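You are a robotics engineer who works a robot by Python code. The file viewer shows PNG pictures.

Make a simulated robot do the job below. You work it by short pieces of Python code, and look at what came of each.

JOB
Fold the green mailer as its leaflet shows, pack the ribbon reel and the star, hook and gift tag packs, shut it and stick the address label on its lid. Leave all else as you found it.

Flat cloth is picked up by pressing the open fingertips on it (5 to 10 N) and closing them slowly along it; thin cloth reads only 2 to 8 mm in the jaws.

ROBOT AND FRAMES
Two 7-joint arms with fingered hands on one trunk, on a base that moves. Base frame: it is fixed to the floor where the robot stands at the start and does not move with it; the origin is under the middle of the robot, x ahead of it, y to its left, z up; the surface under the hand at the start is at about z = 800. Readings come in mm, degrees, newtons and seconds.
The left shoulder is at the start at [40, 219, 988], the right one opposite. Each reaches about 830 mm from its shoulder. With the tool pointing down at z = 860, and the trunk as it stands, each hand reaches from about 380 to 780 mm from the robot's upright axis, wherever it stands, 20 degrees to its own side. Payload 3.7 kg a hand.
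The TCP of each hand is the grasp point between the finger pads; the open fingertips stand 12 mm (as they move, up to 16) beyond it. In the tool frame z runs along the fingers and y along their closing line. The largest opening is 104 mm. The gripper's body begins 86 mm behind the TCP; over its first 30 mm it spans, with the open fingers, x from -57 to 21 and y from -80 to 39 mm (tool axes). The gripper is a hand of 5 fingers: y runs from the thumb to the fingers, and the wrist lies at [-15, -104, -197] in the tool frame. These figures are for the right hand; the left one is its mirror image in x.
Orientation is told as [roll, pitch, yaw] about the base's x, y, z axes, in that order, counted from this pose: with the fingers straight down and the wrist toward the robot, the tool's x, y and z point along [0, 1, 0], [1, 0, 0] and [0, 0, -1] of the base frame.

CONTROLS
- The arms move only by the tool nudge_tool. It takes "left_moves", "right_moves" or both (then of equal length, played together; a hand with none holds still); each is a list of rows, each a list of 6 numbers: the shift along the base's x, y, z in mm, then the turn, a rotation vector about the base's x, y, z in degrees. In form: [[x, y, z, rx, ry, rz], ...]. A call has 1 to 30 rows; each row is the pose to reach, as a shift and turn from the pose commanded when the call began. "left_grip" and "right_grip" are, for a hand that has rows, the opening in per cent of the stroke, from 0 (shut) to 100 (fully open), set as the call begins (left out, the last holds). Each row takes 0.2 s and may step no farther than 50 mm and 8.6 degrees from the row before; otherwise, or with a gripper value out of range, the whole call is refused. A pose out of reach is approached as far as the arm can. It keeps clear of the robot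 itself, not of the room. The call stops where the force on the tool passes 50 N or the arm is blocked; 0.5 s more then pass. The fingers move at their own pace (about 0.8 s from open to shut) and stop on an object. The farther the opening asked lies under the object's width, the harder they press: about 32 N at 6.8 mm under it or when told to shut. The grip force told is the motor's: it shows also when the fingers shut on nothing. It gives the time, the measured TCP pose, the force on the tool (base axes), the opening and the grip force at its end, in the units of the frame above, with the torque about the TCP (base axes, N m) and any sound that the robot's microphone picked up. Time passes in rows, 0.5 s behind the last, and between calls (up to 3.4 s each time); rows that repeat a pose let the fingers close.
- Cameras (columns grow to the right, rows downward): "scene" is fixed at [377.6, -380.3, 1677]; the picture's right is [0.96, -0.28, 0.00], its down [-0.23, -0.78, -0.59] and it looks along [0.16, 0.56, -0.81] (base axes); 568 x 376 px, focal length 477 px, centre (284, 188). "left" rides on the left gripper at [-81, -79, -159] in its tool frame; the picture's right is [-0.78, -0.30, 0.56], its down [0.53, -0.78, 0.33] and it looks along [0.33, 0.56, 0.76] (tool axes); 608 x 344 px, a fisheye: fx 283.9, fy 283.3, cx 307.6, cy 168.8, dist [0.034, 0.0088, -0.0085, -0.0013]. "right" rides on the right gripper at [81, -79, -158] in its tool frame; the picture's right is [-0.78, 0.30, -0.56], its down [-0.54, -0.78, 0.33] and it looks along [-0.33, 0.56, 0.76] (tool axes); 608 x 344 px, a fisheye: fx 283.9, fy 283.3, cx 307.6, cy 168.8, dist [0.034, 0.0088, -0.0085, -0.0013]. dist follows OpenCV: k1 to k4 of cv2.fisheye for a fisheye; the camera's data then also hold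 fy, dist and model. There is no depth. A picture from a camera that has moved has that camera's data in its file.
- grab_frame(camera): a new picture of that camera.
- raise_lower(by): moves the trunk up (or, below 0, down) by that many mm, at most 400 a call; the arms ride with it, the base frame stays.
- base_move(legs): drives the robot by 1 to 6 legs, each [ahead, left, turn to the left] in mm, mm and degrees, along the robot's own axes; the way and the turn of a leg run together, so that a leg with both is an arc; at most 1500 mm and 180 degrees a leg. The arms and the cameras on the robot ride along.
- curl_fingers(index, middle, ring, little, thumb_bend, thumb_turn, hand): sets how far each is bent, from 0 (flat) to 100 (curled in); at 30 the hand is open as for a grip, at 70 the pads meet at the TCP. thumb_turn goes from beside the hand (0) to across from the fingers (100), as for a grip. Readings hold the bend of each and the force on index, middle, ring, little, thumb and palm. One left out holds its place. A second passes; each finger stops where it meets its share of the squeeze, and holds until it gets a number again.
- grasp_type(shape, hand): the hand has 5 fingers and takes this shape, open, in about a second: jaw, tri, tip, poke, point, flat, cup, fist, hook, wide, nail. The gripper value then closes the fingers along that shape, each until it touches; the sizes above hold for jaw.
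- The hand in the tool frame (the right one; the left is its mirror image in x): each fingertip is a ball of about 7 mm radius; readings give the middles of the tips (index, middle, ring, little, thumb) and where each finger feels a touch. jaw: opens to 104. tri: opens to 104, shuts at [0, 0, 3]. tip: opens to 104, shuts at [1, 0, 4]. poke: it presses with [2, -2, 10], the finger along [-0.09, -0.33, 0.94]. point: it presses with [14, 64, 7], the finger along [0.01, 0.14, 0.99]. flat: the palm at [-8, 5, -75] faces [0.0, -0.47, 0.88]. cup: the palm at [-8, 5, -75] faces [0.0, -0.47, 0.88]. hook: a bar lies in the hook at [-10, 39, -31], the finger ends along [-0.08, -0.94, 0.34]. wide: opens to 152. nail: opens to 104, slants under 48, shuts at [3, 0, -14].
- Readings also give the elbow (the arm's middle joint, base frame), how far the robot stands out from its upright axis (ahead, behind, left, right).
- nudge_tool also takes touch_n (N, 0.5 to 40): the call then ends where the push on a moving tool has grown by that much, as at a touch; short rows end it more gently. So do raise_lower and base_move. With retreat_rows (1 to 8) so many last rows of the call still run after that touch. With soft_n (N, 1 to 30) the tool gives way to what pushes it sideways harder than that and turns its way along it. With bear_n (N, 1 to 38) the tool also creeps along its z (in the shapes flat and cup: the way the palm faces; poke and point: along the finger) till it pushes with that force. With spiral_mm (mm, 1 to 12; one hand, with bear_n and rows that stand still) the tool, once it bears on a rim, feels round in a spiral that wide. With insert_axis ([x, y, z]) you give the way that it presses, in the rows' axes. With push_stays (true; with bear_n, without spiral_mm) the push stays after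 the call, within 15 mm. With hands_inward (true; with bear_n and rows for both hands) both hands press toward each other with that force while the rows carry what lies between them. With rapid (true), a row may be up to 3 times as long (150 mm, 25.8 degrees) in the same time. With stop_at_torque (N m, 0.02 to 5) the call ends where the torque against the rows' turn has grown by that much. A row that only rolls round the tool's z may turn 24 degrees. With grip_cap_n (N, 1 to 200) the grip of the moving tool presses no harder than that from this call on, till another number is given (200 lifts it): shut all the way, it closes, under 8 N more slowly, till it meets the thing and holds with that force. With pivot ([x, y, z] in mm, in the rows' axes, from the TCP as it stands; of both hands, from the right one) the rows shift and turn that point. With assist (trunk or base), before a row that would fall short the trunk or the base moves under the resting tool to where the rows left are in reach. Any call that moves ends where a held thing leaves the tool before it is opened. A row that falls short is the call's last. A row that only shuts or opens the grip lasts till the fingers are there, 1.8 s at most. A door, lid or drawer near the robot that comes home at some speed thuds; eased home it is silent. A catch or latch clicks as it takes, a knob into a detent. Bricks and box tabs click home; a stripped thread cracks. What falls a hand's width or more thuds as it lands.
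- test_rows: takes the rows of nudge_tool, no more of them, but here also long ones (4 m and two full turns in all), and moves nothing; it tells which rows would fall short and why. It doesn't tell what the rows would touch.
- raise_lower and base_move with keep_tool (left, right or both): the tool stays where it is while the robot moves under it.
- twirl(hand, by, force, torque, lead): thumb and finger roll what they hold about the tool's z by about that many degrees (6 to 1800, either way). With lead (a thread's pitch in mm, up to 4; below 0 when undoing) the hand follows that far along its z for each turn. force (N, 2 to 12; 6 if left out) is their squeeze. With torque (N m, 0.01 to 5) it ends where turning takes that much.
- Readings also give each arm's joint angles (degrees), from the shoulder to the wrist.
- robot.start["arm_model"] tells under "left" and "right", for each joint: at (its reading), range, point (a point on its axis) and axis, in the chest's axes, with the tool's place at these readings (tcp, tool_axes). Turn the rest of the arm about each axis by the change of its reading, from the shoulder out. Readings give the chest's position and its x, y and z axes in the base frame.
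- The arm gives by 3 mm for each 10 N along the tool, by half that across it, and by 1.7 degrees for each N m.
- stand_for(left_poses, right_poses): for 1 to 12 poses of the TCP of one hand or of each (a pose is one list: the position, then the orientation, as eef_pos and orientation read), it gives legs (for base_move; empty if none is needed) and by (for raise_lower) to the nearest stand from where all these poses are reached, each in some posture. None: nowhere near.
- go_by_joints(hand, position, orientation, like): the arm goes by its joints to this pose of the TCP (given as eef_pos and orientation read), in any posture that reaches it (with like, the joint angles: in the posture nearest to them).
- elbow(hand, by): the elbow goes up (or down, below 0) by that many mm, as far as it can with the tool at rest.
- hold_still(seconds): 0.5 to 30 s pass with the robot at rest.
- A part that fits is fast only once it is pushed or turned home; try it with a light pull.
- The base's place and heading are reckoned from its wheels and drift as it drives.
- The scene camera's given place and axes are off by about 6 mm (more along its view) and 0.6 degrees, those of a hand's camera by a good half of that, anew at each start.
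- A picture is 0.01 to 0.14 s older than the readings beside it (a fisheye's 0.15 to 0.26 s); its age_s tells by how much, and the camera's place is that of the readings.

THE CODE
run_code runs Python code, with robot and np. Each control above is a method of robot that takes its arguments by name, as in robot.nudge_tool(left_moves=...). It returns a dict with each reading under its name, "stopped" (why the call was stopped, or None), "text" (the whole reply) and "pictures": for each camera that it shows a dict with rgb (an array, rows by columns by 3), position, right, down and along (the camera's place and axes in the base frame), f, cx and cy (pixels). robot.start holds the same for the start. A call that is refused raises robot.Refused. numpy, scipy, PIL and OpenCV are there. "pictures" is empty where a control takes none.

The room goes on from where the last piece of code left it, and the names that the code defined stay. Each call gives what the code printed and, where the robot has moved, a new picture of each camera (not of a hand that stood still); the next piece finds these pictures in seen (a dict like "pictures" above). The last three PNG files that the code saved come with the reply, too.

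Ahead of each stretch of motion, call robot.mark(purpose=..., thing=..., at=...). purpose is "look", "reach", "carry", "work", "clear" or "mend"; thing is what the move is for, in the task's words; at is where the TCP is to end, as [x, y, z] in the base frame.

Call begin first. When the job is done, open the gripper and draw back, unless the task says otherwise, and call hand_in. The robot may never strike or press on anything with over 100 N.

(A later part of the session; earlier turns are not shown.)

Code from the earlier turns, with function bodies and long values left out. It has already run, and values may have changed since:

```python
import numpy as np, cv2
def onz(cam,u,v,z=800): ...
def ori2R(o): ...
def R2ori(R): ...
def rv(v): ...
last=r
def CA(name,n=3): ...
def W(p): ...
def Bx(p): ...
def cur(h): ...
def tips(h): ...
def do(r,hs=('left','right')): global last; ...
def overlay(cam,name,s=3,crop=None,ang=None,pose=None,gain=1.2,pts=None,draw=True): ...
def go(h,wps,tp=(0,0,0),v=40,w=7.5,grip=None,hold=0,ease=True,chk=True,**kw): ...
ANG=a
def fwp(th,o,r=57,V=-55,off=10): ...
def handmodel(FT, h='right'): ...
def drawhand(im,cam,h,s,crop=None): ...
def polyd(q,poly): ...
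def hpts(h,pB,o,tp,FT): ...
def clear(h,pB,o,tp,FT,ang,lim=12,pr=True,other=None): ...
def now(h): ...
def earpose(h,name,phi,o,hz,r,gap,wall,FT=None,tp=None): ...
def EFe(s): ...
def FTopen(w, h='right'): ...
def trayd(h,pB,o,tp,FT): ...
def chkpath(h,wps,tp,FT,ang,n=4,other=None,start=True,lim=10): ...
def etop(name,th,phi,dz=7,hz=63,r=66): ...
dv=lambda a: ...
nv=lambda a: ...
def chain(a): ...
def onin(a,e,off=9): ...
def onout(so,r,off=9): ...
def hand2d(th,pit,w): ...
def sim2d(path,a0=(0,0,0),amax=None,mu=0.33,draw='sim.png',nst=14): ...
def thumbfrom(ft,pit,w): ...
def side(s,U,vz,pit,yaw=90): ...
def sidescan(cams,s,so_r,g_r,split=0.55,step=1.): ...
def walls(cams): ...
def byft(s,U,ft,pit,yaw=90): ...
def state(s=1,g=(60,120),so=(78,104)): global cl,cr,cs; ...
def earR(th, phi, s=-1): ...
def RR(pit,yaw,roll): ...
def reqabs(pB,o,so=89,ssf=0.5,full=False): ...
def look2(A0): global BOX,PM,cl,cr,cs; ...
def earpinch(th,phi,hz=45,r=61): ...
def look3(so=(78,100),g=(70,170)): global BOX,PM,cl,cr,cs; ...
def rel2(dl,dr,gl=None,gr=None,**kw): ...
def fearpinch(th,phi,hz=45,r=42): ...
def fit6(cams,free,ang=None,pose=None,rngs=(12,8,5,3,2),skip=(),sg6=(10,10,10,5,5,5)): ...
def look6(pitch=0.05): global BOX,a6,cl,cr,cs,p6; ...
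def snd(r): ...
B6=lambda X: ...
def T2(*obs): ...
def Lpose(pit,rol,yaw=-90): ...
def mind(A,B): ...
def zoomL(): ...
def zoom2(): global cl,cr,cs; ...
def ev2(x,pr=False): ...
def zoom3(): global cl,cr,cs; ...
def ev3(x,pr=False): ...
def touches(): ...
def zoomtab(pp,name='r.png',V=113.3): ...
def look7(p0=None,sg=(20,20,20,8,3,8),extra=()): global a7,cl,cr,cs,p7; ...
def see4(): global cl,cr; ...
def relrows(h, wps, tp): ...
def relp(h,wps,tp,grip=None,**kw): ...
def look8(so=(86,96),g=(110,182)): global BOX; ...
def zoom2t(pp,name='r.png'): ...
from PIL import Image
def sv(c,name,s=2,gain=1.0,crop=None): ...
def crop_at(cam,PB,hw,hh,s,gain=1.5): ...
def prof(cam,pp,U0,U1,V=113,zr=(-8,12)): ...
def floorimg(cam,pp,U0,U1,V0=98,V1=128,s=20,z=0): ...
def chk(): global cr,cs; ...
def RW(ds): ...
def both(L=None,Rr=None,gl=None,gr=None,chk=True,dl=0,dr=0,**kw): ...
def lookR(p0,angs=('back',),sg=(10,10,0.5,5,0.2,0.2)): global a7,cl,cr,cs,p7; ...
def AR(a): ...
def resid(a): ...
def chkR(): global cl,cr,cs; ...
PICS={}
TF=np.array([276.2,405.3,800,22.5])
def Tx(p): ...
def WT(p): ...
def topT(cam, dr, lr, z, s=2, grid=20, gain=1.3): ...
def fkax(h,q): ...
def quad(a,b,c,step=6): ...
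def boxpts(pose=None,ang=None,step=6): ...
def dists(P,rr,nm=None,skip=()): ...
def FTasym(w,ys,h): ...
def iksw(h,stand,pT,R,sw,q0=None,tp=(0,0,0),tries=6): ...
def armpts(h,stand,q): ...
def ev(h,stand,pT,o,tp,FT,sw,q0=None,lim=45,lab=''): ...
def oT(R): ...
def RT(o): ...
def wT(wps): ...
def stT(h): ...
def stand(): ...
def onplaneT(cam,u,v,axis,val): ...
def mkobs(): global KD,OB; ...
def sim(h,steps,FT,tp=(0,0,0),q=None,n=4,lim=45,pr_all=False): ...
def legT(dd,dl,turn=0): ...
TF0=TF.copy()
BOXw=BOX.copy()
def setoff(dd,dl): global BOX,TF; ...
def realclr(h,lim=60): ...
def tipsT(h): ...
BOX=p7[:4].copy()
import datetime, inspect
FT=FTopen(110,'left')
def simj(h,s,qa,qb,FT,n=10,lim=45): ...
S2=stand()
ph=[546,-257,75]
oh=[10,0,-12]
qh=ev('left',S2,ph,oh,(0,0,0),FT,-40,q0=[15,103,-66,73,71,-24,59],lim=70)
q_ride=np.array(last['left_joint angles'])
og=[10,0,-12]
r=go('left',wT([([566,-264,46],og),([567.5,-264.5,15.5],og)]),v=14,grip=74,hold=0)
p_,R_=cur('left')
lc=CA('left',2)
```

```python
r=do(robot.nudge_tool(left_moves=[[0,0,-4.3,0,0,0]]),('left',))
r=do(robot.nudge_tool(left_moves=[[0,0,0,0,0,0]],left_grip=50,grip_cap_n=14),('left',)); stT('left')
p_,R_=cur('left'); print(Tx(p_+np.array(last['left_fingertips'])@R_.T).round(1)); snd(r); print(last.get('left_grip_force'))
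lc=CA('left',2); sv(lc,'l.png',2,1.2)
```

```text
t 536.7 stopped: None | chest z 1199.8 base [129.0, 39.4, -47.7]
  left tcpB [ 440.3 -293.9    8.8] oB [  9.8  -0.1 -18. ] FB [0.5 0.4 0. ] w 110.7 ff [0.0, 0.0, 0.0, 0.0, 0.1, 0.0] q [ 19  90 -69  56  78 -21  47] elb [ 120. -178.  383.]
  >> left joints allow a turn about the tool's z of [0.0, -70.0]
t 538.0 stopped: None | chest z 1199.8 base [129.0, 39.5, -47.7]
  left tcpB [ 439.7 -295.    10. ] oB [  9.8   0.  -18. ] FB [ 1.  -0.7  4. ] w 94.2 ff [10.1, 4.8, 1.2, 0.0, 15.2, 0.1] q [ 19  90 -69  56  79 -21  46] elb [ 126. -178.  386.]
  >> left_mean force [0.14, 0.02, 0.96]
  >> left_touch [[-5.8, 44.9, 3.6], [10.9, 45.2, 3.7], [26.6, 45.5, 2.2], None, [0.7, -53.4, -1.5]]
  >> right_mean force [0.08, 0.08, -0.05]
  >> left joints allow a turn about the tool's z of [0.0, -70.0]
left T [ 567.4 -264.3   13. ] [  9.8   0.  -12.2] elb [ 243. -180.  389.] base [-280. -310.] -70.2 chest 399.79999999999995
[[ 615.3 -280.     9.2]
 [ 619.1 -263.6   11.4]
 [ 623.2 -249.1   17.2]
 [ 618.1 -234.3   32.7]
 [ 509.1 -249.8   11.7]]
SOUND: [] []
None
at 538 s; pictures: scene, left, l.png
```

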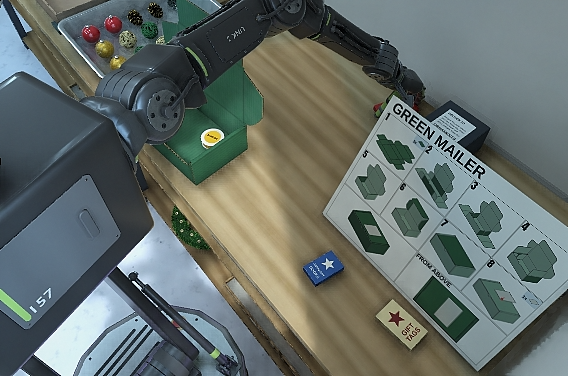

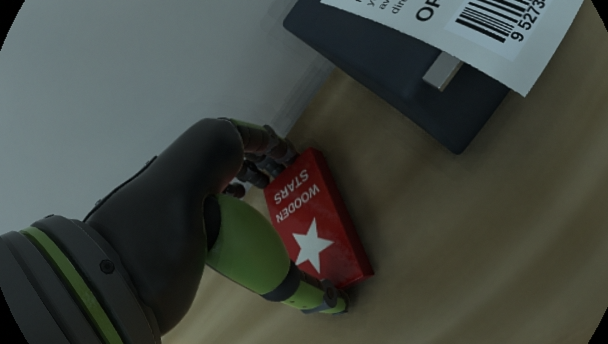

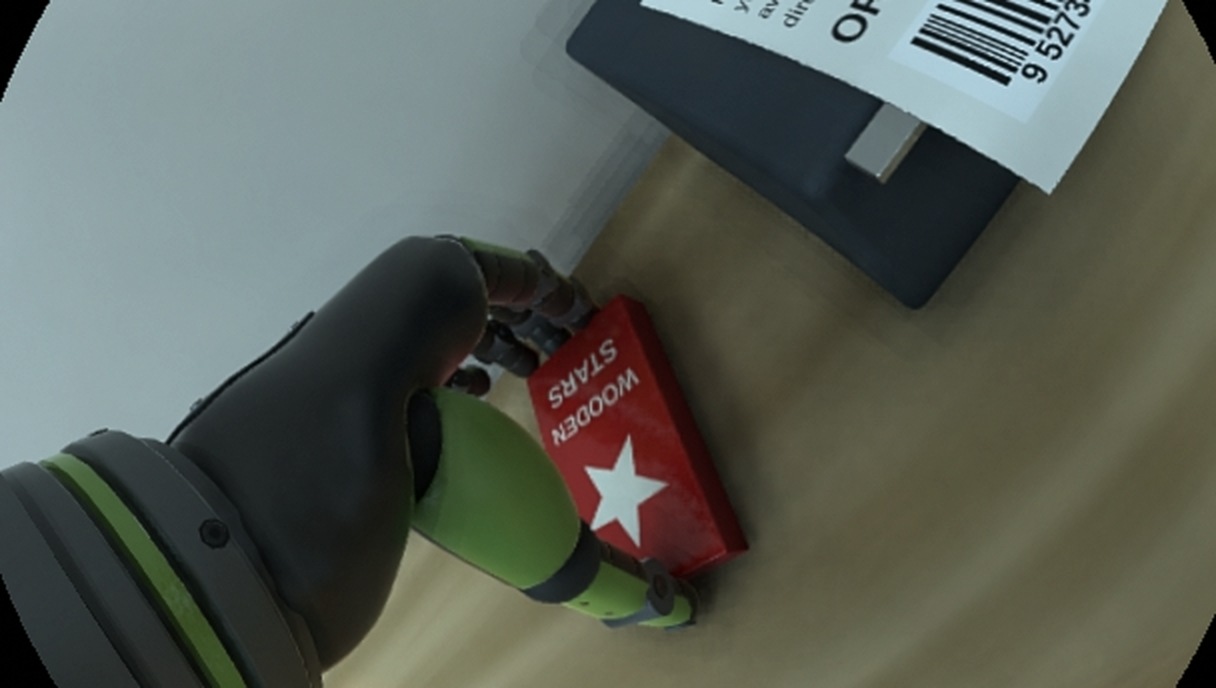

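```python
robot.mark(purpose='carry',thing='star pack',at=W([-20,42,13]).round().tolist())
r=go('left',wT([([565,-264,40],[9.8,0,-12.2]),([548,-259,75],[9.8,0,-12.2])]),v=20); stT('left'); snd(r)
lc=CA('left',2); sv(lc,'l.png',2,1.2)
FTs=np.array(last['left_fingertips'])
S2=stand()
for pr_,or_ in (([330,-275,215],[10,0,-84]),([330,-275,190],[10,0,-84])):
    for sw in (-60,-45): qr=ev('left',S2,pr_,or_,(0,0,0),FTs,sw,q0=q_ride,lim=60,lab=str(sw))
```

```text
t 539.5 stopped: None | chest z 1199.8 base [129.0, 39.4, -47.7]
  left tcpB [ 423.2 -286.2   73.2] oB [  9.8  -0.2 -18. ] FB [ 0.1  0.2 -0.6] w 89.7 ff [9.0, 4.4, 1.4, 0.1, 13.7, 0.0] q [ 19 103 -70  71  76 -23  54] elb [ 115. -158.  450.]
  >> left_touch [[-6.0, 46.4, 3.2], [11.6, 45.4, 4.0], [27.0, 44.6, 2.5], None, [-1.1, -53.9, 1.0]]
  >> left joints allow a turn about the tool's z of [0.0, -90.0]
left T [ 550.1 -257.3   76.2] [  9.8  -0.2 -12.2] elb [ 231. -161.  453.] base [-280. -310.] -70.2 chest 399.79999999999995
SOUND: [] []
-60 q [ 57 140 -85 112 141 -37 -70] e 0 D 376 dsw -0 elb [ 78 -19 527] {} {}
-45 q [ 45 141 -85 112 161 -32 -86] e 0 D 376 dsw -3 elb [ 85 -48 568] {} {}
-60 q [ 60 138 -90 112 139 -34 -70] e 0 D 376 dsw -0 elb [ 86 -17 513] {} {}
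-45 q [ 46 138 -88 112 161 -29 -89] e 0 D 376 dsw -2 elb [ 96 -47 556] {} {}
at 540 s; pictures: scene, left, l.png
```

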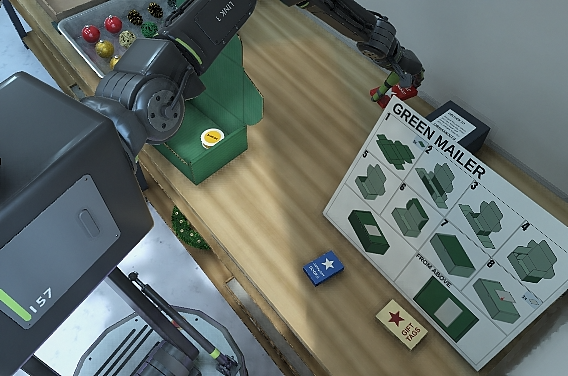

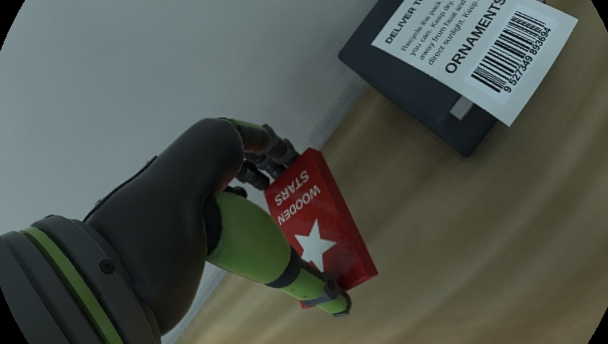

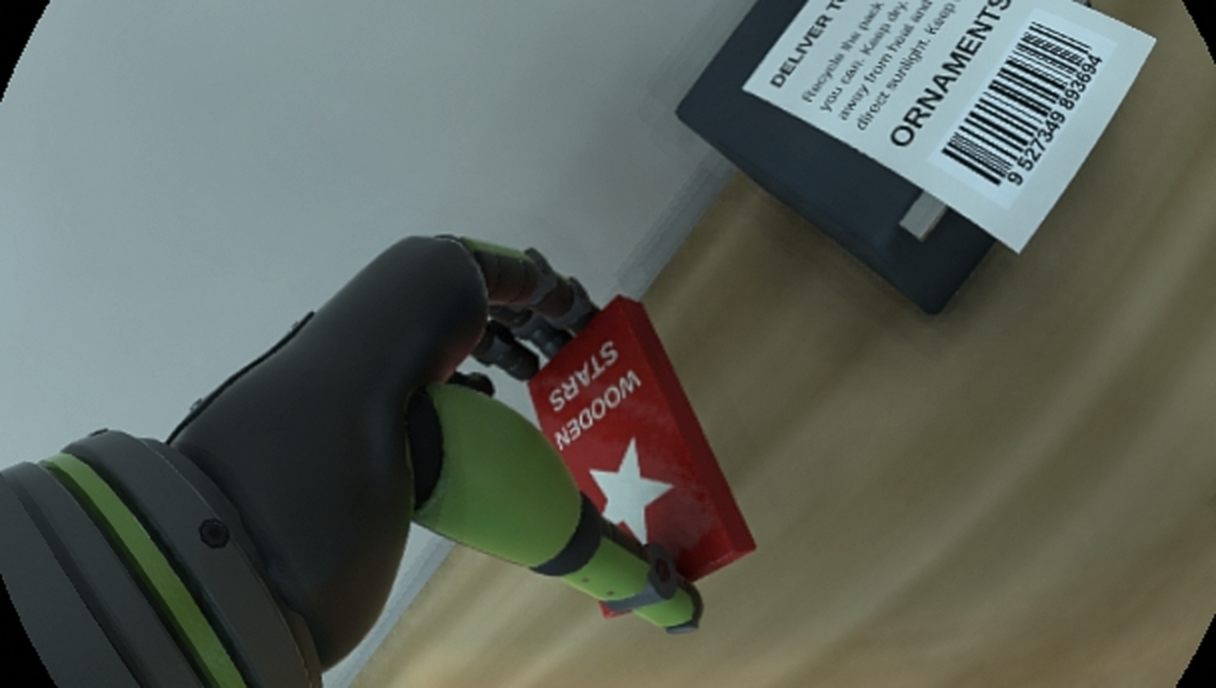

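```python
print(np.array(last['left_fingertips']), last['left_finger bends'] if 'left_finger bends' in last else [k for k in last if 'left' in k])
pr_=[335,-283,210]; or_=[10,0,-84]
qr=ev('left',S2,pr_,or_,(0,0,0),FTs,-62,q0=q_ride,lim=60)
simj('left',S2,np.array(last['left_joint angles']),qr,FTs,n=6)
Sa=(S2[0]-225,S2[1],S2[2],S2[3]); Sb=(Sa[0],Sa[1]+295,S2[2],S2[3])
pa=np.array(pr_)+[-225,0,0]; pb=pa+[0,295,0]
pl=Tx(W([-20,42-4,13])); print(pl)
sim('left',[(S2,pr_,or_),(Sa,pa,or_),(Sb,pb,or_),(Sb,[pl[0],pl[1],110],or_),(Sb,pl,or_)],FTs,q=qr,n=8)
```

```text
[[ -5.8  50.1   2.9]
 [ 11.2  50.3   3.6]
 [ 27.8  49.9  -0.4]
 [ 43.2  42.9 -11.9]
 [ -1.5 -58.5   2.1]] ['left_eef_pos', 'left_orientation', 'left_ft_force', 'left_ft_torque', 'left_gripper_width', 'left_gripper_force', 'left_shape', 'left_bend', 'left_finger forces', 'left_fingertips', 'left_joint angles', 'left_elbow', 'trunk travel left (down, up)', 'left_touch', "left joints allow a turn about the tool's z of"]
 q [ 59 138 -85 111 137 -37 -67] e 0 D 379 dsw -0 elb [ 87 -18 516] {} {'leaf': (39, 'M2')}
0.0 [ 548 -256   79] [ 10   0 -12] elb [ 228 -158  454] {} {'wall': (39, 'R2')}
0.2 [ 524 -260  109] [ 12   4 -22] elb [ 215 -141  480] {} {}
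0.3 [ 493 -261  136] [ 13   7 -33] elb [ 197 -120  501] {} {'leaf': (43, 'cam')}
0.5 [ 458 -261  159] [ 12  10 -45] elb [174 -96 516] {} {}
0.7 [ 419 -264  178] [ 10   9 -58] elb [148 -70 523] {} {}
0.8 [ 378 -270  194] [  9   6 -71] elb [118 -43 524] {} {}
1.0 [ 335 -283  210] [ 10   0 -84] elb [ 87 -18 516] {} {'leaf': (39, 'M2')}
[76.6 20.8 16. ]
[ 110 -283  210] [ 10   0 -84] q [ 59 138 -85 111 137 -37 -67] e0 D379 elb [-138  -18  516] {}
[110  12 210] [ 10   0 -84] q [ 59 138 -85 111 137 -37 -67] e0 D379 elb [-138  277  516] {}
[ 77  21 110] [ 10   0 -84] q [  66  134 -106  115  133  -22  -73] e0 D361 elb [-126  283  482] {'boxH': (24, 'T3')}
[77 21 16] [ 10   0 -84] q [  81  126 -127  107  132  -15  -81] e0 D396 elb [-98 275 418] {'boxH': (3, 'I3')}
at 540 s; pictures: none, as the robot has not moved
```

```python
r=do(robot.go_by_joints(hand='left',position=WT(pr_).round(1).tolist(),orientation=R2ori(RT(or_)).round(2).tolist(),like=qr.round(1).tolist()),('left',)); stT('left'); realclr('left',50); snd(r)
assert r['stopped'] is None and 85<last['left_gripper_width']<100 and last['left_finger forces'][4]>8
r=do(robot.base_move(legs=[legT(-232,0),legT(0,298)]),('left',)); stT('left'); snd(r)
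lc=CA('left',3); sv(lc,'l.png',2,1.2)
```

```text
t 542.5 stopped: None | chest z 1201.8 base [129.0, 39.4, -47.7]
  left tcpB [ 206.9 -289.6  207.5] oB [ 10.1  -0.1 -89.7] FB [-0.6 -0.3 -0.3] w 89.7 ff [9.2, 4.8, 1.5, 0.1, 14.3, 0.1] q [ 63 138 -86 111 133 -39 -64] elb [-14.   3. 503.]
  >> left_touch [[-5.9, 46.2, 2.8], [10.3, 45.8, 4.5], [27.3, 44.8, 2.9], None, [-0.2, -53.7, 1.1]]
left T [ 335.3 -282.4  210.5] [ 10.1  -0.1 -83.9] elb [ 86. -14. 506.] base [-280. -310.] -70.2 chest 401.79999999999995
arm {} hand {'leaf': (40, 'M2')}
SOUND: [] []
t 546.5 stopped: None | chest z 1201.7 base [-196.2, 220.7, -47.2]
  left tcpB [ 10.5  33.  207.2] oB [ 10.1  -0.1 -89.1] FB [-0.4 -0.3 -0.4] w 89.7 ff [8.7, 4.5, 1.7, 0.1, 13.5, 0.0] q [ 63 138 -86 111 133 -39 -64] elb [-215.  325.  505.]
  >> left_touch [[-5.5, 45.0, 2.9], [10.5, 45.8, 3.9], [27.4, 44.1, 4.1], None, [0.3, -54.3, 1.9]]
left T [107.5  18.8 210.2] [ 10.1  -0.1 -83.3] elb [-146.  287.  508.] base [-511.  -18.] -69.7 chest 401.70000000000005
SOUND: [] []
at 546 s; pictures: scene, right, left, l.png
```

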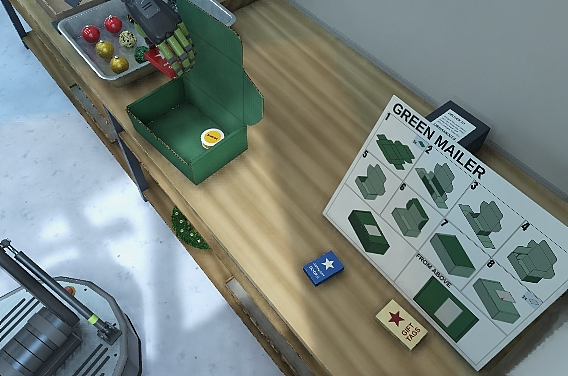

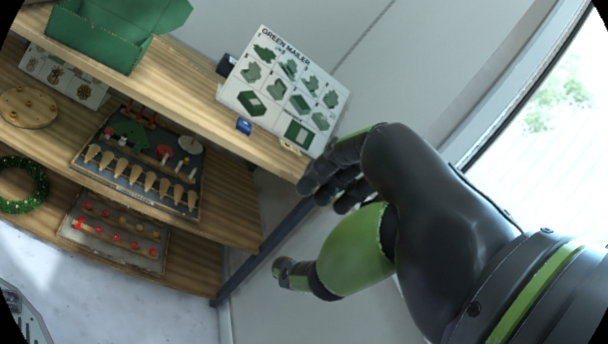

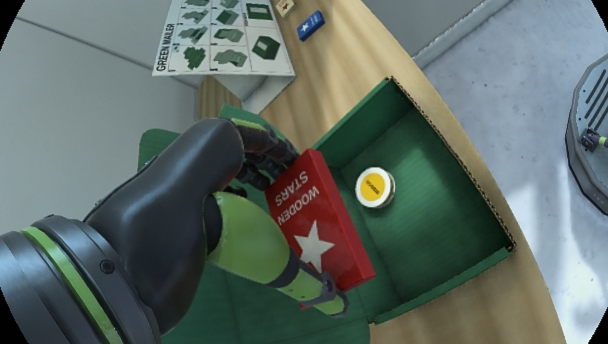

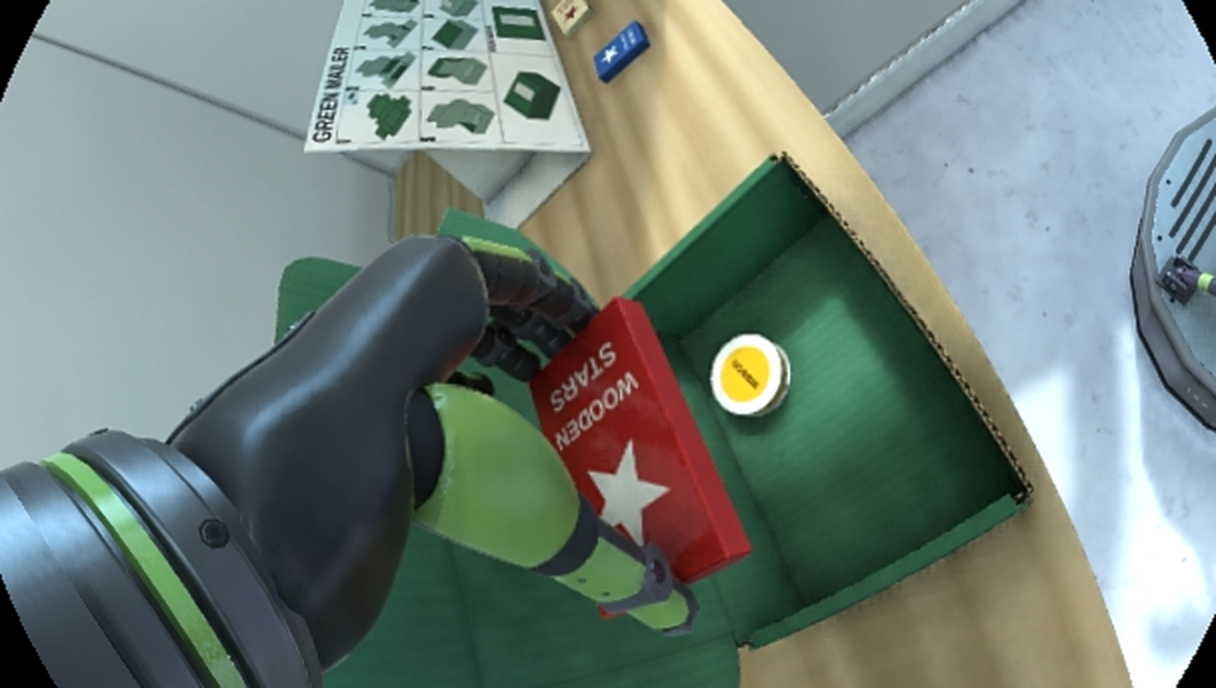

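```python
PICS['l8']=lc
zb=BOX[2]
def reg(cam,pts,s=2):
    A=[];B=[]
    for (u,v),b in pts:
        p=Bx(onz(cam,u/s-0.25,v/s-0.25,BOX[2]+b[2])); print(b,p.round(1),(p-b).round(1)); A.append(b[:2]); B.append(p[:2])
    A=np.array(A,float);B=np.array(B); a=A-A.mean(0); b=B-B.mean(0)
    th=np.arctan2((a[:,0]*b[:,1]-a[:,1]*b[:,0]).sum(),(a*b).sum()); Rm=np.array([[np.cos(th),-np.sin(th)],[np.sin(th),np.cos(th)]])
    t=B.mean(0)-Rm@A.mean(0); print('shift',t.round(1),'turn',np.degrees(th).round(2)); return t,np.degrees(th)
t,th=reg(lc,[((783,152),(-81,-122,76)),((1032,490),(-81,122,76)),((752,647),(78,122,76)),((745,375),(33,-48,15))])
overlay
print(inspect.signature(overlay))
```

```text
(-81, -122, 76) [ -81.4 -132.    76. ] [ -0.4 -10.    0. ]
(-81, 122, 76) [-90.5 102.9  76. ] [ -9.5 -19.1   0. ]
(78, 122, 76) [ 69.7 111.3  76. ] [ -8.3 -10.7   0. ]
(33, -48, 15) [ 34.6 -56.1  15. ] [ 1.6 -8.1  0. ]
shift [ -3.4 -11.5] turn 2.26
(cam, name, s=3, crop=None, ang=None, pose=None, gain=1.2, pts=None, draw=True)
at 546 s; pictures: none, as the robot has not moved
```

```python
print(ANG, BOX)
Bn=BOX.copy(); Bn[:3]=W([-3.4,-12,0]); Bn[3]+=2.0
overlay(lc,'o.png',s=4,crop=(280,50,560,340),pose=Bn)
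```

```text
{'front': 88, 'back': np.float64(85.11018696417578), 'wR': np.float64(5.93850542752475), 'lid': -0.5, 'ebR': 90, 'ebL': 90, 'efR': 90, 'wL': np.float64(-0.11023784248675754), 'efL': 90, 'soL': 90, 'ssL': 88, 'siL': 92, 'soR': 90, 'ssR': 90, 'siR': 90} [367.4 457.7 803.   28.3]
at 546 s; pictures: o.png
```

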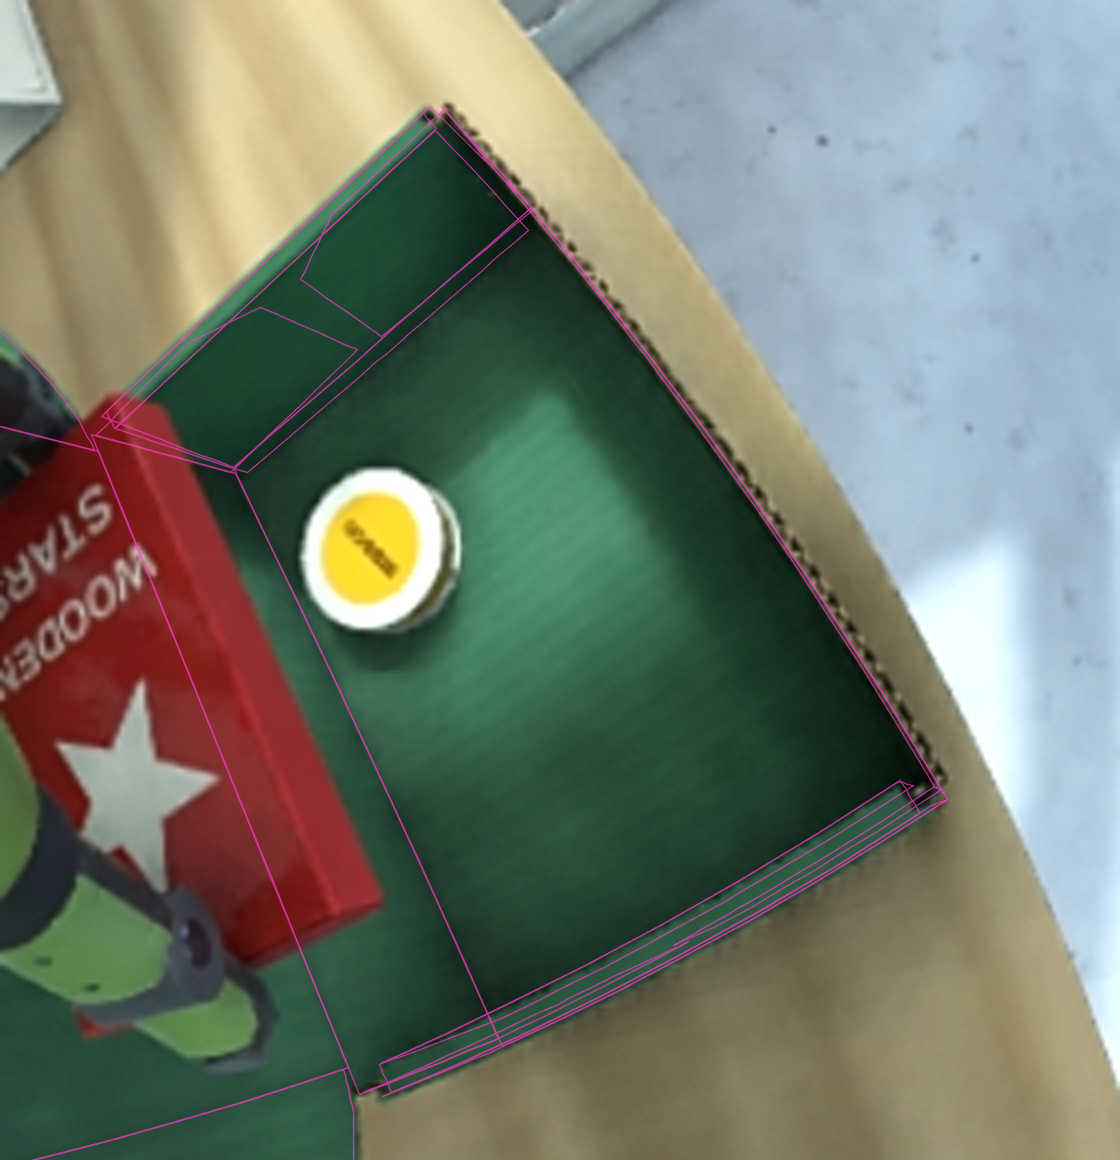

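```python
def sync(Bn):
    global BOX,TF
    BOX=np.array(Bn,float); dth=BOX[3]-BOXw[3]
    TF=np.r_[BOX[:3]+rv([0,0,dth])@(TF0[:3]-BOXw[:3]),TF0[3]+dth]; mkobs()
def RT(o): return rv([0,0,TF[3]])@ori2R(o)
def oT(R): return R2ori(rv([0,0,-TF[3]])@R)
def legT(dd,dl,turn=0):
    hd=last['robot x, y, heading'][2]-TF[3]; v=rv([0,0,-hd])@[dd,dl,0]; return [round(float(v[0]),1),round(float(v[1]),1),turn]
def stand():
    c=Tx(last['chest position']); A=np.array(last['chest axes']); return tuple(round(float(x),1) for x in (c[0],c[1],np.degrees(np.arctan2(A[0,1],A[0,0]))-TF[3],c[2]))
def stT(h):
    p,R=cur(h); b=last['robot x, y, heading']; print(h,'T',Tx(p).round(1),oT(R).round(1),'elb',Tx(last[h+'_elbow']).round(),'base',Tx([b[0],b[1],800])[:2].round(),round(b[2]-TF[3],1),'chest',last['chest position'][2]-800)
print(TF0); sync(Bn); print(TF,Tx(BOX[:3])); stT('left')
ob=[9.8,0,-90]
r=go('left',[([-18,36,110],ob),([-20,36,22],ob)],v=36); realclr('left',40)
r=go('left',[([-20,36,9],ob)],v=5,touch_n=2,ease=False); snd(r)
lc=CA('left',2); sv(lc,'l.png',2,1.3)
```

```text
[276.2 405.3 800.   22.5]
[272.6 417.6 800.   24.5] [100.3 -15.    3. ]
left T [111.3  30.8 210.2] [ 10.1  -0.1 -85.3] elb [-133.  308.  508.] base [-508.   15.] -71.7 chest 401.70000000000005
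t 548.3 stopped: None | chest z 1200.8 base [-196.2, 220.7, -47.2]
  left tcpB [-21.7  34.9  22.3] oB [  9.9  -0.2 -90. ] FB [-0.8  0.2 -1.1] w 89.6 ff [8.7, 5.0, 1.4, 0.0, 14.0, 0.0] q [  76  124 -123  110  126  -11  -71] elb [-151.  319.  427.]
  >> left_touch [[-5.6, 45.5, 2.4], [11.4, 45.6, 4.3], [26.9, 45.7, 4.3], None, [0.7, -53.9, 0.6]]
  >> left joints allow a turn about the tool's z of [180.0, -50.0]
arm {} hand {'box': (11, 'T3')}
t 549.5 stopped: stopped in row 3 (left hand): the force on the tool changed by as much as was asked; the commanded pose now lies on the row's line, as far along as the tool got | chest z 1200.8 base [-196.2, 220.7, -47.2]
  left tcpB [-19.3  35.   16. ] oB [  9.9   0.  -89.9] FB [-1.  -0.3  0.1] w 89.9 ff [8.4, 4.7, 1.7, 0.1, 13.9, 0.1] q [  78  124 -125  109  126  -11  -71] elb [-149.  315.  420.]
  >> left_touch [[-5.9, 45.7, 3.5], [10.7, 45.6, 3.5], [27.1, 44.9, 2.2], None, [-0.6, -53.2, 1.0]]
  >> left joints allow a turn about the tool's z of [180.0, -50.0]
  >> stopped in row 3 (left hand) the force on the tool changed by as much as was asked; the commanded pose now lies on the row's line, as far along as the tool got
SOUND: [] []
at 549 s; pictures: scene, left, l.png
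```

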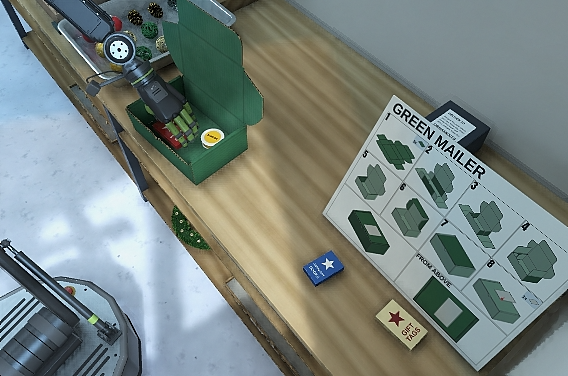

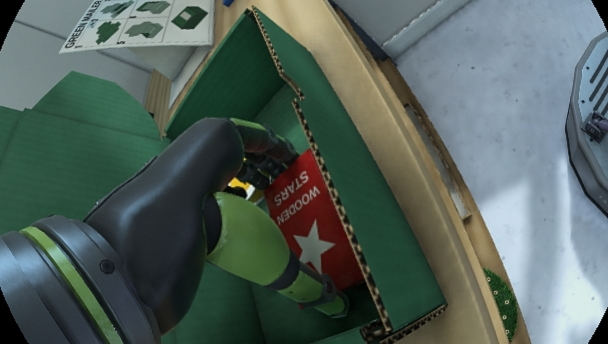

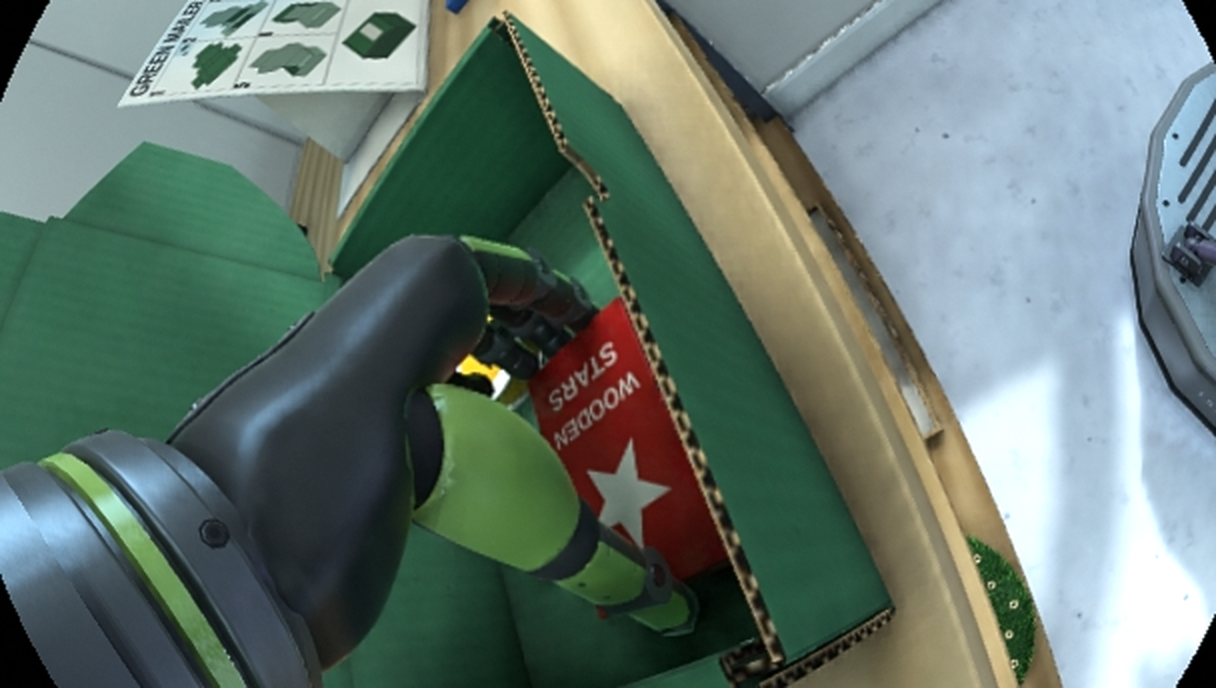

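```python
S0=stand(); print(S0); stT('right')
def ride(S,S2,p,o):
    A=rv([0,0,S2[2]-S[2]]); return np.r_[S2[0],S2[1],0]+A@(np.array(p)-[S[0],S[1],0]), [o[0],o[1],o[2]+S2[2]-S[2]]
F=(-385,-125,0,S0[3])
pl_=[62,22,190]; ol=[10,0,-84]
q1=sim('left',[(S0,Tx(cur('left')[0]),ol),(S0,[78,22,100],ol),(S0,pl_,ol)],FTopen(104,'left'))
def arc(S,S2,n=8):
    # constant twist from S to S2
    dth=np.radians(S2[2]-S[2]); D=rv([0,0,-S[2]])[:2,:2]@np.array([S2[0]-S[0],S2[1]-S[1]])
    Vm=lambda a: np.array([[np.sin(a),-(1-np.cos(a))],[1-np.cos(a),np.sin(a)]])/a if abs(a)>1e-6 else np.eye(2)
    v=np.linalg.solve(Vm(dth),D); out=[]
    for t in np.linspace(0,1,n+1):
        x=rv([0,0,S[2]])[:2,:2]@(Vm(dth*t)@v*t); out.append((S[0]+x[0],S[1]+x[1],S[2]+np.degrees(dth*t),S[3]))
    return v,out
v,Ss=arc(S0,F); print('leg',v, 'chord',rv([0,0,-S0[2]])[:2,:2]@np.array([F[0]-S0[0],F[1]-S0[1]]))
sim('left',[(s,*ride(S0,s,pl_,ol)) for s in Ss],FTopen(104,'left'),q=q1,n=1,lim=70)
pr0=Tx(cur('right')[0]); or0=oT(cur('right')[1])
q2=sim('right',[(s,*ride(S0,s,pr0,or0)) for s in Ss],FTopen(46,'right'),n=1,lim=70)
pF,oF=ride(S0,F,pr0,or0)
q3=sim('right',[(F,pF,oF),(F,[95,-478,75],[0,0,-6]),(F,[123,-484,14],[0,0,-6]),(F,[100,-440,110],[0,0,-4]),(F,[105,-80,150],[0,0,6]),(F,[118,-60,30],[0,0,6]),(F,[105,-80,150],[0,0,6]),(F,[120,-600,90],[0,0,3]),(F,[159,-660,14],[0,0,3]),(F,[110,-560,110],[0,0,3]),(F,[85,20,150],[0,0,6]),(F,[85,24,30],[0,0,6])],FTopen(84,'right'),q=q2,lim=50)
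```

```text
(-507.4, 17.4, -71.7, 400.8)
right T [-493.5 -372.5  189.9] [ -0.1 -34.8 -11.6] elb [-939. -207.  224.] base [-508.   15.] -71.7 chest 400.79999999999995
[ 78  22 100] [ 10   0 -84] q [  66  131 -106  115  126  -18  -64] e0 D360 elb [-105  298  477] {'boxH': (7, 'T3')}
[ 62  22 190] [ 10   0 -84] q [ 59 142 -90 122 129 -28 -59] e0 D329 elb [-151  309  523] {}
leg [195.1 -46.7] chord [173.6  71.5]
[ 58  86 190] [ 10   0 -75] q [ 59 142 -90 122 129 -28 -59] e0 D329 elb [-197  336  523] {}
[ 45 149 190] [ 10   0 -66] q [ 59 142 -90 122 129 -28 -59] e0 D329 elb [-246  356  523] {}
[ 22 208 190] [ 10   0 -57] q [ 59 142 -90 122 129 -28 -59] e0 D329 elb [-298  368  523] {}
[-10 264 190] [ 10   0 -48] q [ 59 142 -90 122 129 -28 -59] e0 D329 elb [-351  372  523] {}
[-51 313 190] [ 10   0 -39] q [ 59 142 -90 122 129 -28 -59] e0 D329 elb [-404  367  523] {}
[-98 356 190] [ 10   0 -30] q [ 59 142 -90 122 129 -28 -59] e0 D329 elb [-456  354  523] {}
[-152  391  190] [ 10   0 -21] q [ 59 142 -90 122 129 -28 -59] e0 D329 elb [-505  333  523] {}
[-211  417  190] [ 10   0 -12] q [ 59 142 -90 122 129 -28 -59] e0 D329 elb [-550  305  523] {}
[-429 -390  190] [  0 -35  -3] q [  6  56 -17 133  81 -38 -23] e0 D281 elb [-894 -295  220] {}
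[-362 -398  190] [  0 -35   6] q [  6  56 -17 133  81 -38 -23] e0 D281 elb [-836 -376  220] {}
[-295 -395  190] [  0 -35  15] q [  6  56 -17 133  81 -38 -23] e0 D281 elb [-767 -447  220] {}
[-230 -382  190] [  0 -35  24] q [  6  56 -17 133  81 -38 -23] e0 D281 elb [-687 -507  220] {}
[-167 -358  190] [  0 -35  33] q [  6  56 -17 133  81 -38 -23] e0 D281 elb [-599 -553  220] {}
[-108 -325  190] [  0 -35  42] q [  6  56 -17 133  81 -38 -23] e0 D281 elb [-505 -585  220] {}
[ -56 -284  190] [  0 -35  51] q [  6  56 -17 133  81 -38 -23] e0 D281 elb [-407 -602  220] {}
[ -10 -234  190] [  0 -35  60] q [  6  56 -17 133  81 -38 -23] e0 D281 elb [-308 -604  220] {}
[  95 -478   75] [ 0  0 -6] q [ 13  48 -11 110  35 -75  29] e0 D385 elb [-277 -578  196] {}
[ 123 -484   14] [ 0  0 -6] q [ 15  43 -16  97  31 -65  25] e0 D435 elb [-266 -557  178] {'leafH': (32, 'I3')}
[ 100 -440  110] [ 0  0 -4] q [ 20  45 -15 114  34 -83  30] e0 D369 elb [-249 -567  195] {}
[105 -80 150] [0 0 6] q [  45   -1  -49   99    8 -103   46] e0 D427 elb [-111 -325  188] {'boxH': (34, 'M2')}
[118 -60  30] [0 0 6] q [ 38  -1 -55  85   2 -83  50] e0 D479 elb [-143 -323  158] {'boxH': (8, 'M2')}
[105 -80 150] [0 0 6] q [  45   -1  -49   99    8 -103   46] e0 D427 elb [-111 -325  189] {'boxH': (11, 'L3')}
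[ 120 -600   90] [0 0 3] q [ 18  52  -1  87  55 -69  -5] e0 D469 elb [-268 -596  221] {}
[ 159 -660   14] [0 0 3] q [ 30  45  -6  56  57 -58 -27] e0 D557 elb [-216 -569  217] {'leafH': (-3, 'R3')}
[ 110 -560  110] [0 0 3] q [ 16  51   0  97  51 -74   3] e0 D434 elb [-272 -593  216] {'leafH': (20, 'M3')}
[ 85  20 150] [0 0 6] q [  46  -17  -52   85   -1 -101   49] e0 D476 elb [-124 -237  202] {}
[85 24 30] [0 0 6] q [ 37 -14 -58  76  -5 -84  54] e0 D507 elb [-156 -253  165] {'boxH': (9, 'T2')}
at 549 s; pictures: none, as the robot has not moved
```

```python
robot.mark(purpose='clear',thing='star pack',at=WT(pl_).round().tolist())
r=do(robot.nudge_tool(left_moves=[[0,0,0,0,0,0]],left_grip=68),('left',))
pc=Tx(cur('left')[0])
r=go('left',wT([([pc[0],pc[1]-1,95],ol),(pl_,ol)]),v=40); snd(r)
lc=CA('left',2); sv(lc,'l.png',2,1.3)
```

```text
t 551.4 stopped: None | chest z 1200.8 base [-196.2, 220.7, -47.2]
  left tcpB [-19.4  36.5  14.4] oB [  9.4   0.3 -89.9] FB [-0.2 -0.2  0.1] w 104.2 ff [0.0, 0.0, 0.0, 0.0, 0.2, 0.1] q [  78  123 -125  108  126  -11  -71] elb [-144.  316.  419.]
  >> left_mean force [-0.2, -0.18, 0.33]
  >> right_mean force [-0.1, 0.05, 0.02]
  >> left joints allow a turn about the tool's z of [180.0, -50.0]
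t 553.2 stopped: None | chest z 1201.3 base [-196.2, 220.7, -47.2]
  left tcpB [-36.7  38.9 187.3] oB [ 10.2   0.1 -89.9] FB [ 0.3 -0.4 -0.6] w 104.2 ff [0.0, 0.1, 0.0, 0.0, 0.1, 0.0] q [ 59 142 -89 124 129 -28 -58] elb [-220.  345.  523.]
  >> left joints allow a turn about the tool's z of [170.0, -60.0]
SOUND: [] []
at 553 s; pictures: scene, left, l.png
```

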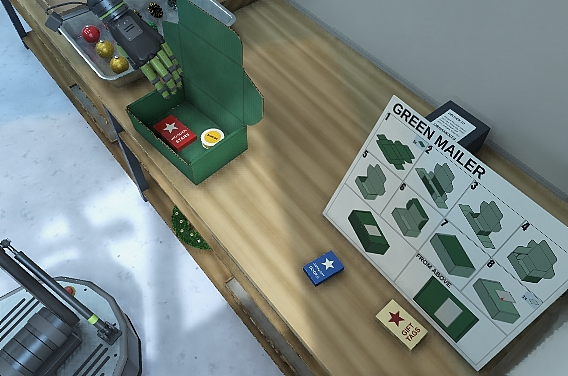

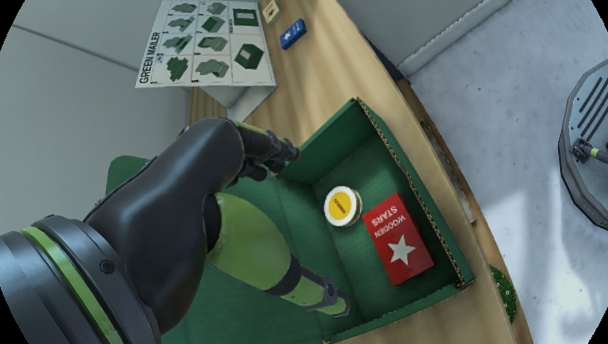

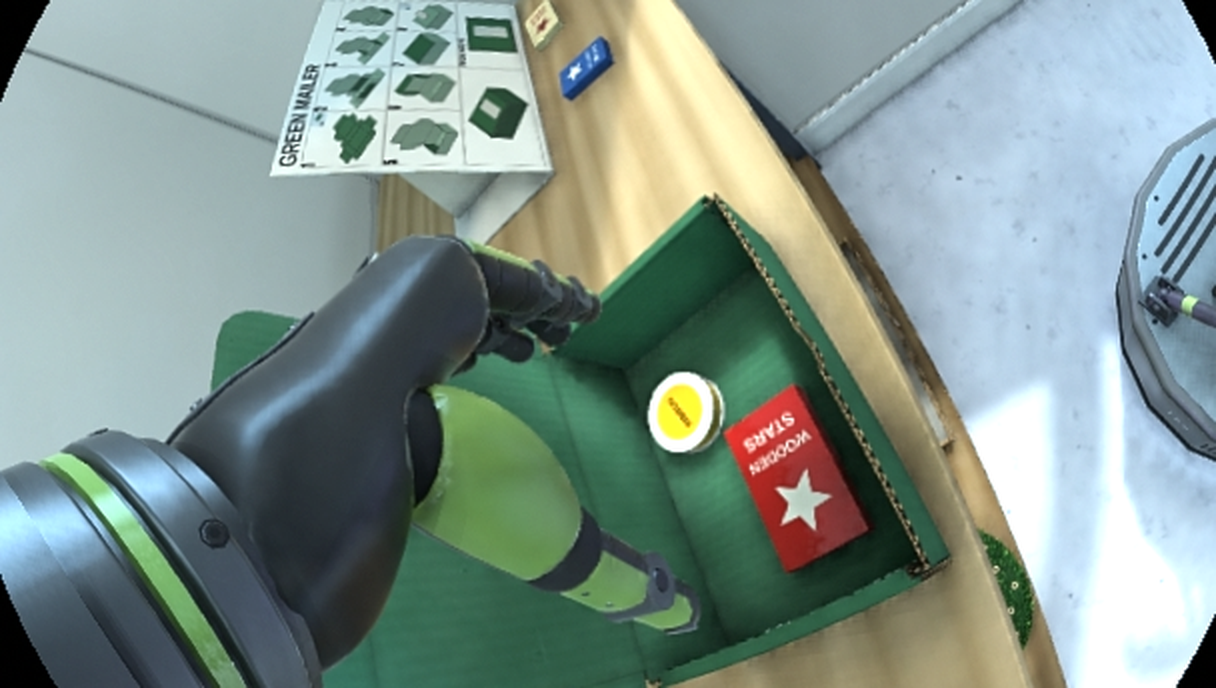

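```python
PICS['l9']=lc
for uv in ((797,386),(868,528),(785,573),(725,430)): print(Bx(onz(lc,uv[0]/2-.25,uv[1]/2-.25,BOX[2]+14)).round(1))
print(Bx(onz(lc,681/2-.25,412/2-.25,BOX[2]+15)).round(1))
S0=stand(); v,Ss=arc(S0,F); print(v)
robot.mark(purpose='reach',thing='hook pack',at=WT([123,-484,14]).round().tolist())
r=do(robot.base_move(legs=[[round(v[0],1),round(v[1],1),round(F[2]-S0[2],1)]])); stT('left'); stT('right'); snd(r)
rc=CA('right',3); sv(rc,'r.png',2,1.2)
```

```text
[-49.1 -11.9  14. ]
[-47.8  83.5  14. ]
[10.2 84.2 14. ]
[  8.1 -15.6  14. ]
[ 32.8 -45.   15. ]
[195.2 -46.7]
t 556.8 stopped: None | chest z 1201.7 base [-28.9, 145.9, 25.1]
  left tcpB [-272.8  465.2  187.9] oB [ 10.2   0.  -17.6] FB [0.2 0.6 0.7] w 104.2 ff [0.0, 0.0, 0.0, 0.1, 0.1, 0.0] q [ 59 142 -89 123 129 -28 -58] elb [-621.  386.  521.]
  right tcpB [-135.  -200.4  188. ] oB [ -0.1 -34.9  54.8] FB [-0.6 -0.8 -0.4] w 46.0 ff [0.0, 0.0, 0.0, 0.0, 0.1, 0.0] q [  5  56 -16 133  82 -37 -24] elb [-463. -541.  220.]
left T [-217.9  420.4  190.9] [ 10.2   0.  -11.8] elb [-556.  306.  524.] base [-387. -122.] 0.6 chest 401.70000000000005
right T [ -13.9 -228.   191. ] [ -0.1 -34.9  60.6] elb [-306. -599.  223.] base [-387. -122.] 0.6 chest 401.70000000000005
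SOUND: [] []
at 557 s; pictures: scene, right, left, r.png
```

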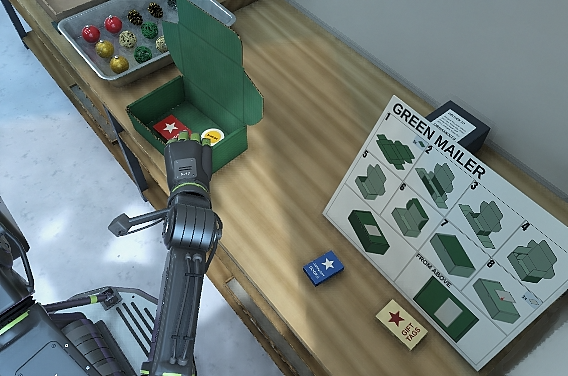

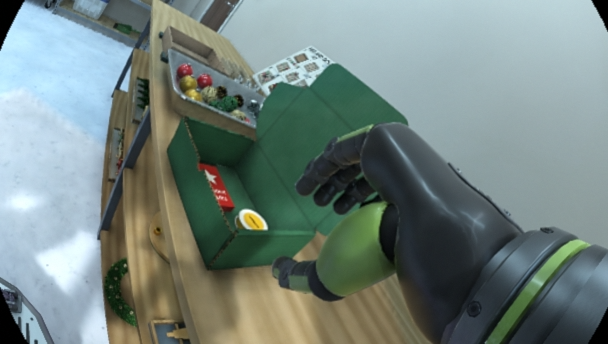

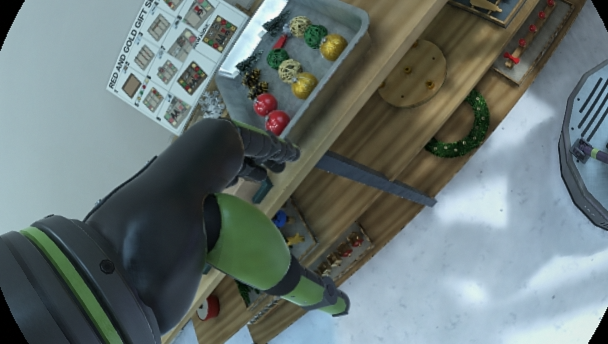

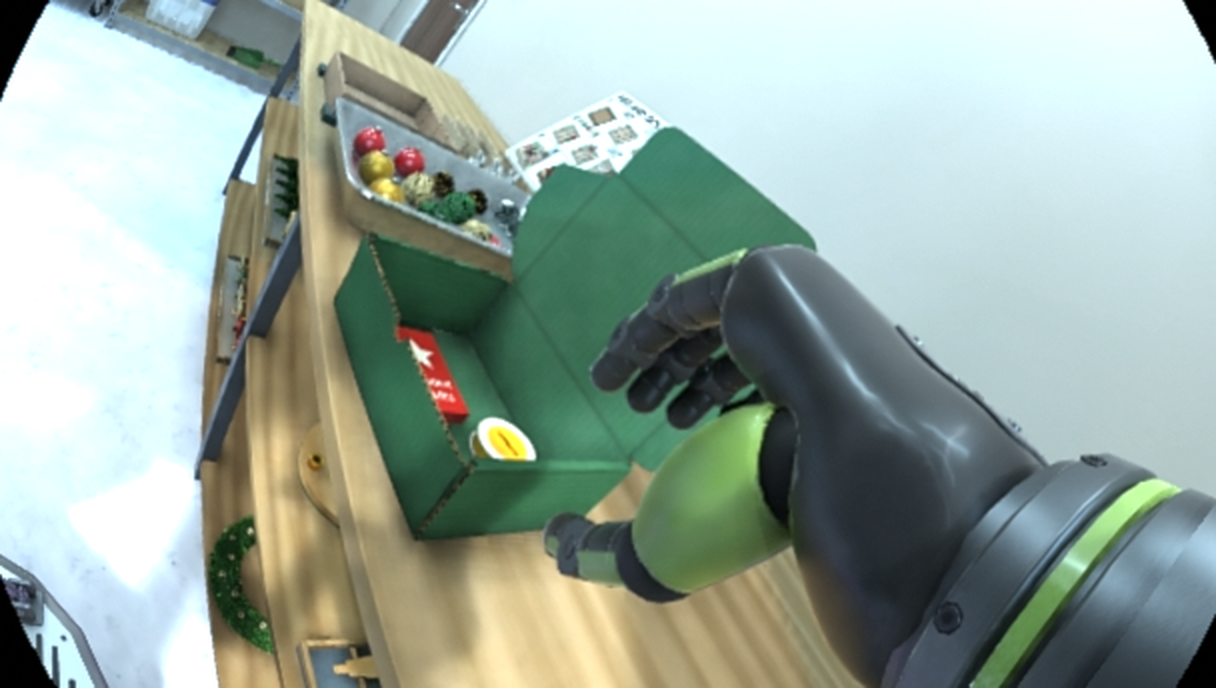

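```python
PICS['r2']=rc
t,th=reg(rc,[((470,465),(-82,-121,76)),((371,235),(-82,119,76)),((415,540),(-79,-122,-2)),((630,463),(79,-122,77)),((335,300),(-79,122,-2)),((506,441),(33,-45,15))])
Bn=BOX.copy(); Bn[:3]=W([t[0],t[1],0]); Bn[3]+=th
overlay(rc,'o.png',s=4,crop=(150,50,430,290),pose=Bn)
```

```text
(-82, -121, 76) [ -81.9 -118.5   76. ] [0.1 2.5 0. ]
(-82, 119, 76) [-79.3 119.4  76. ] [2.7 0.4 0. ]
(-79, -122, -2) [ -79.8 -120.5   -2. ] [-0.8  1.5  0. ]
(79, -122, 77) [  78.8 -117.1   77. ] [-0.2  4.9  0. ]
(-79, 122, -2) [-74.5 127.1  -2. ] [4.5 5.1 0. ]
(33, -45, 15) [ 33.9 -43.3  15. ] [0.9 1.7 0. ]
shift [1.5 2.4] turn -0.54
at 557 s; pictures: o.png
```

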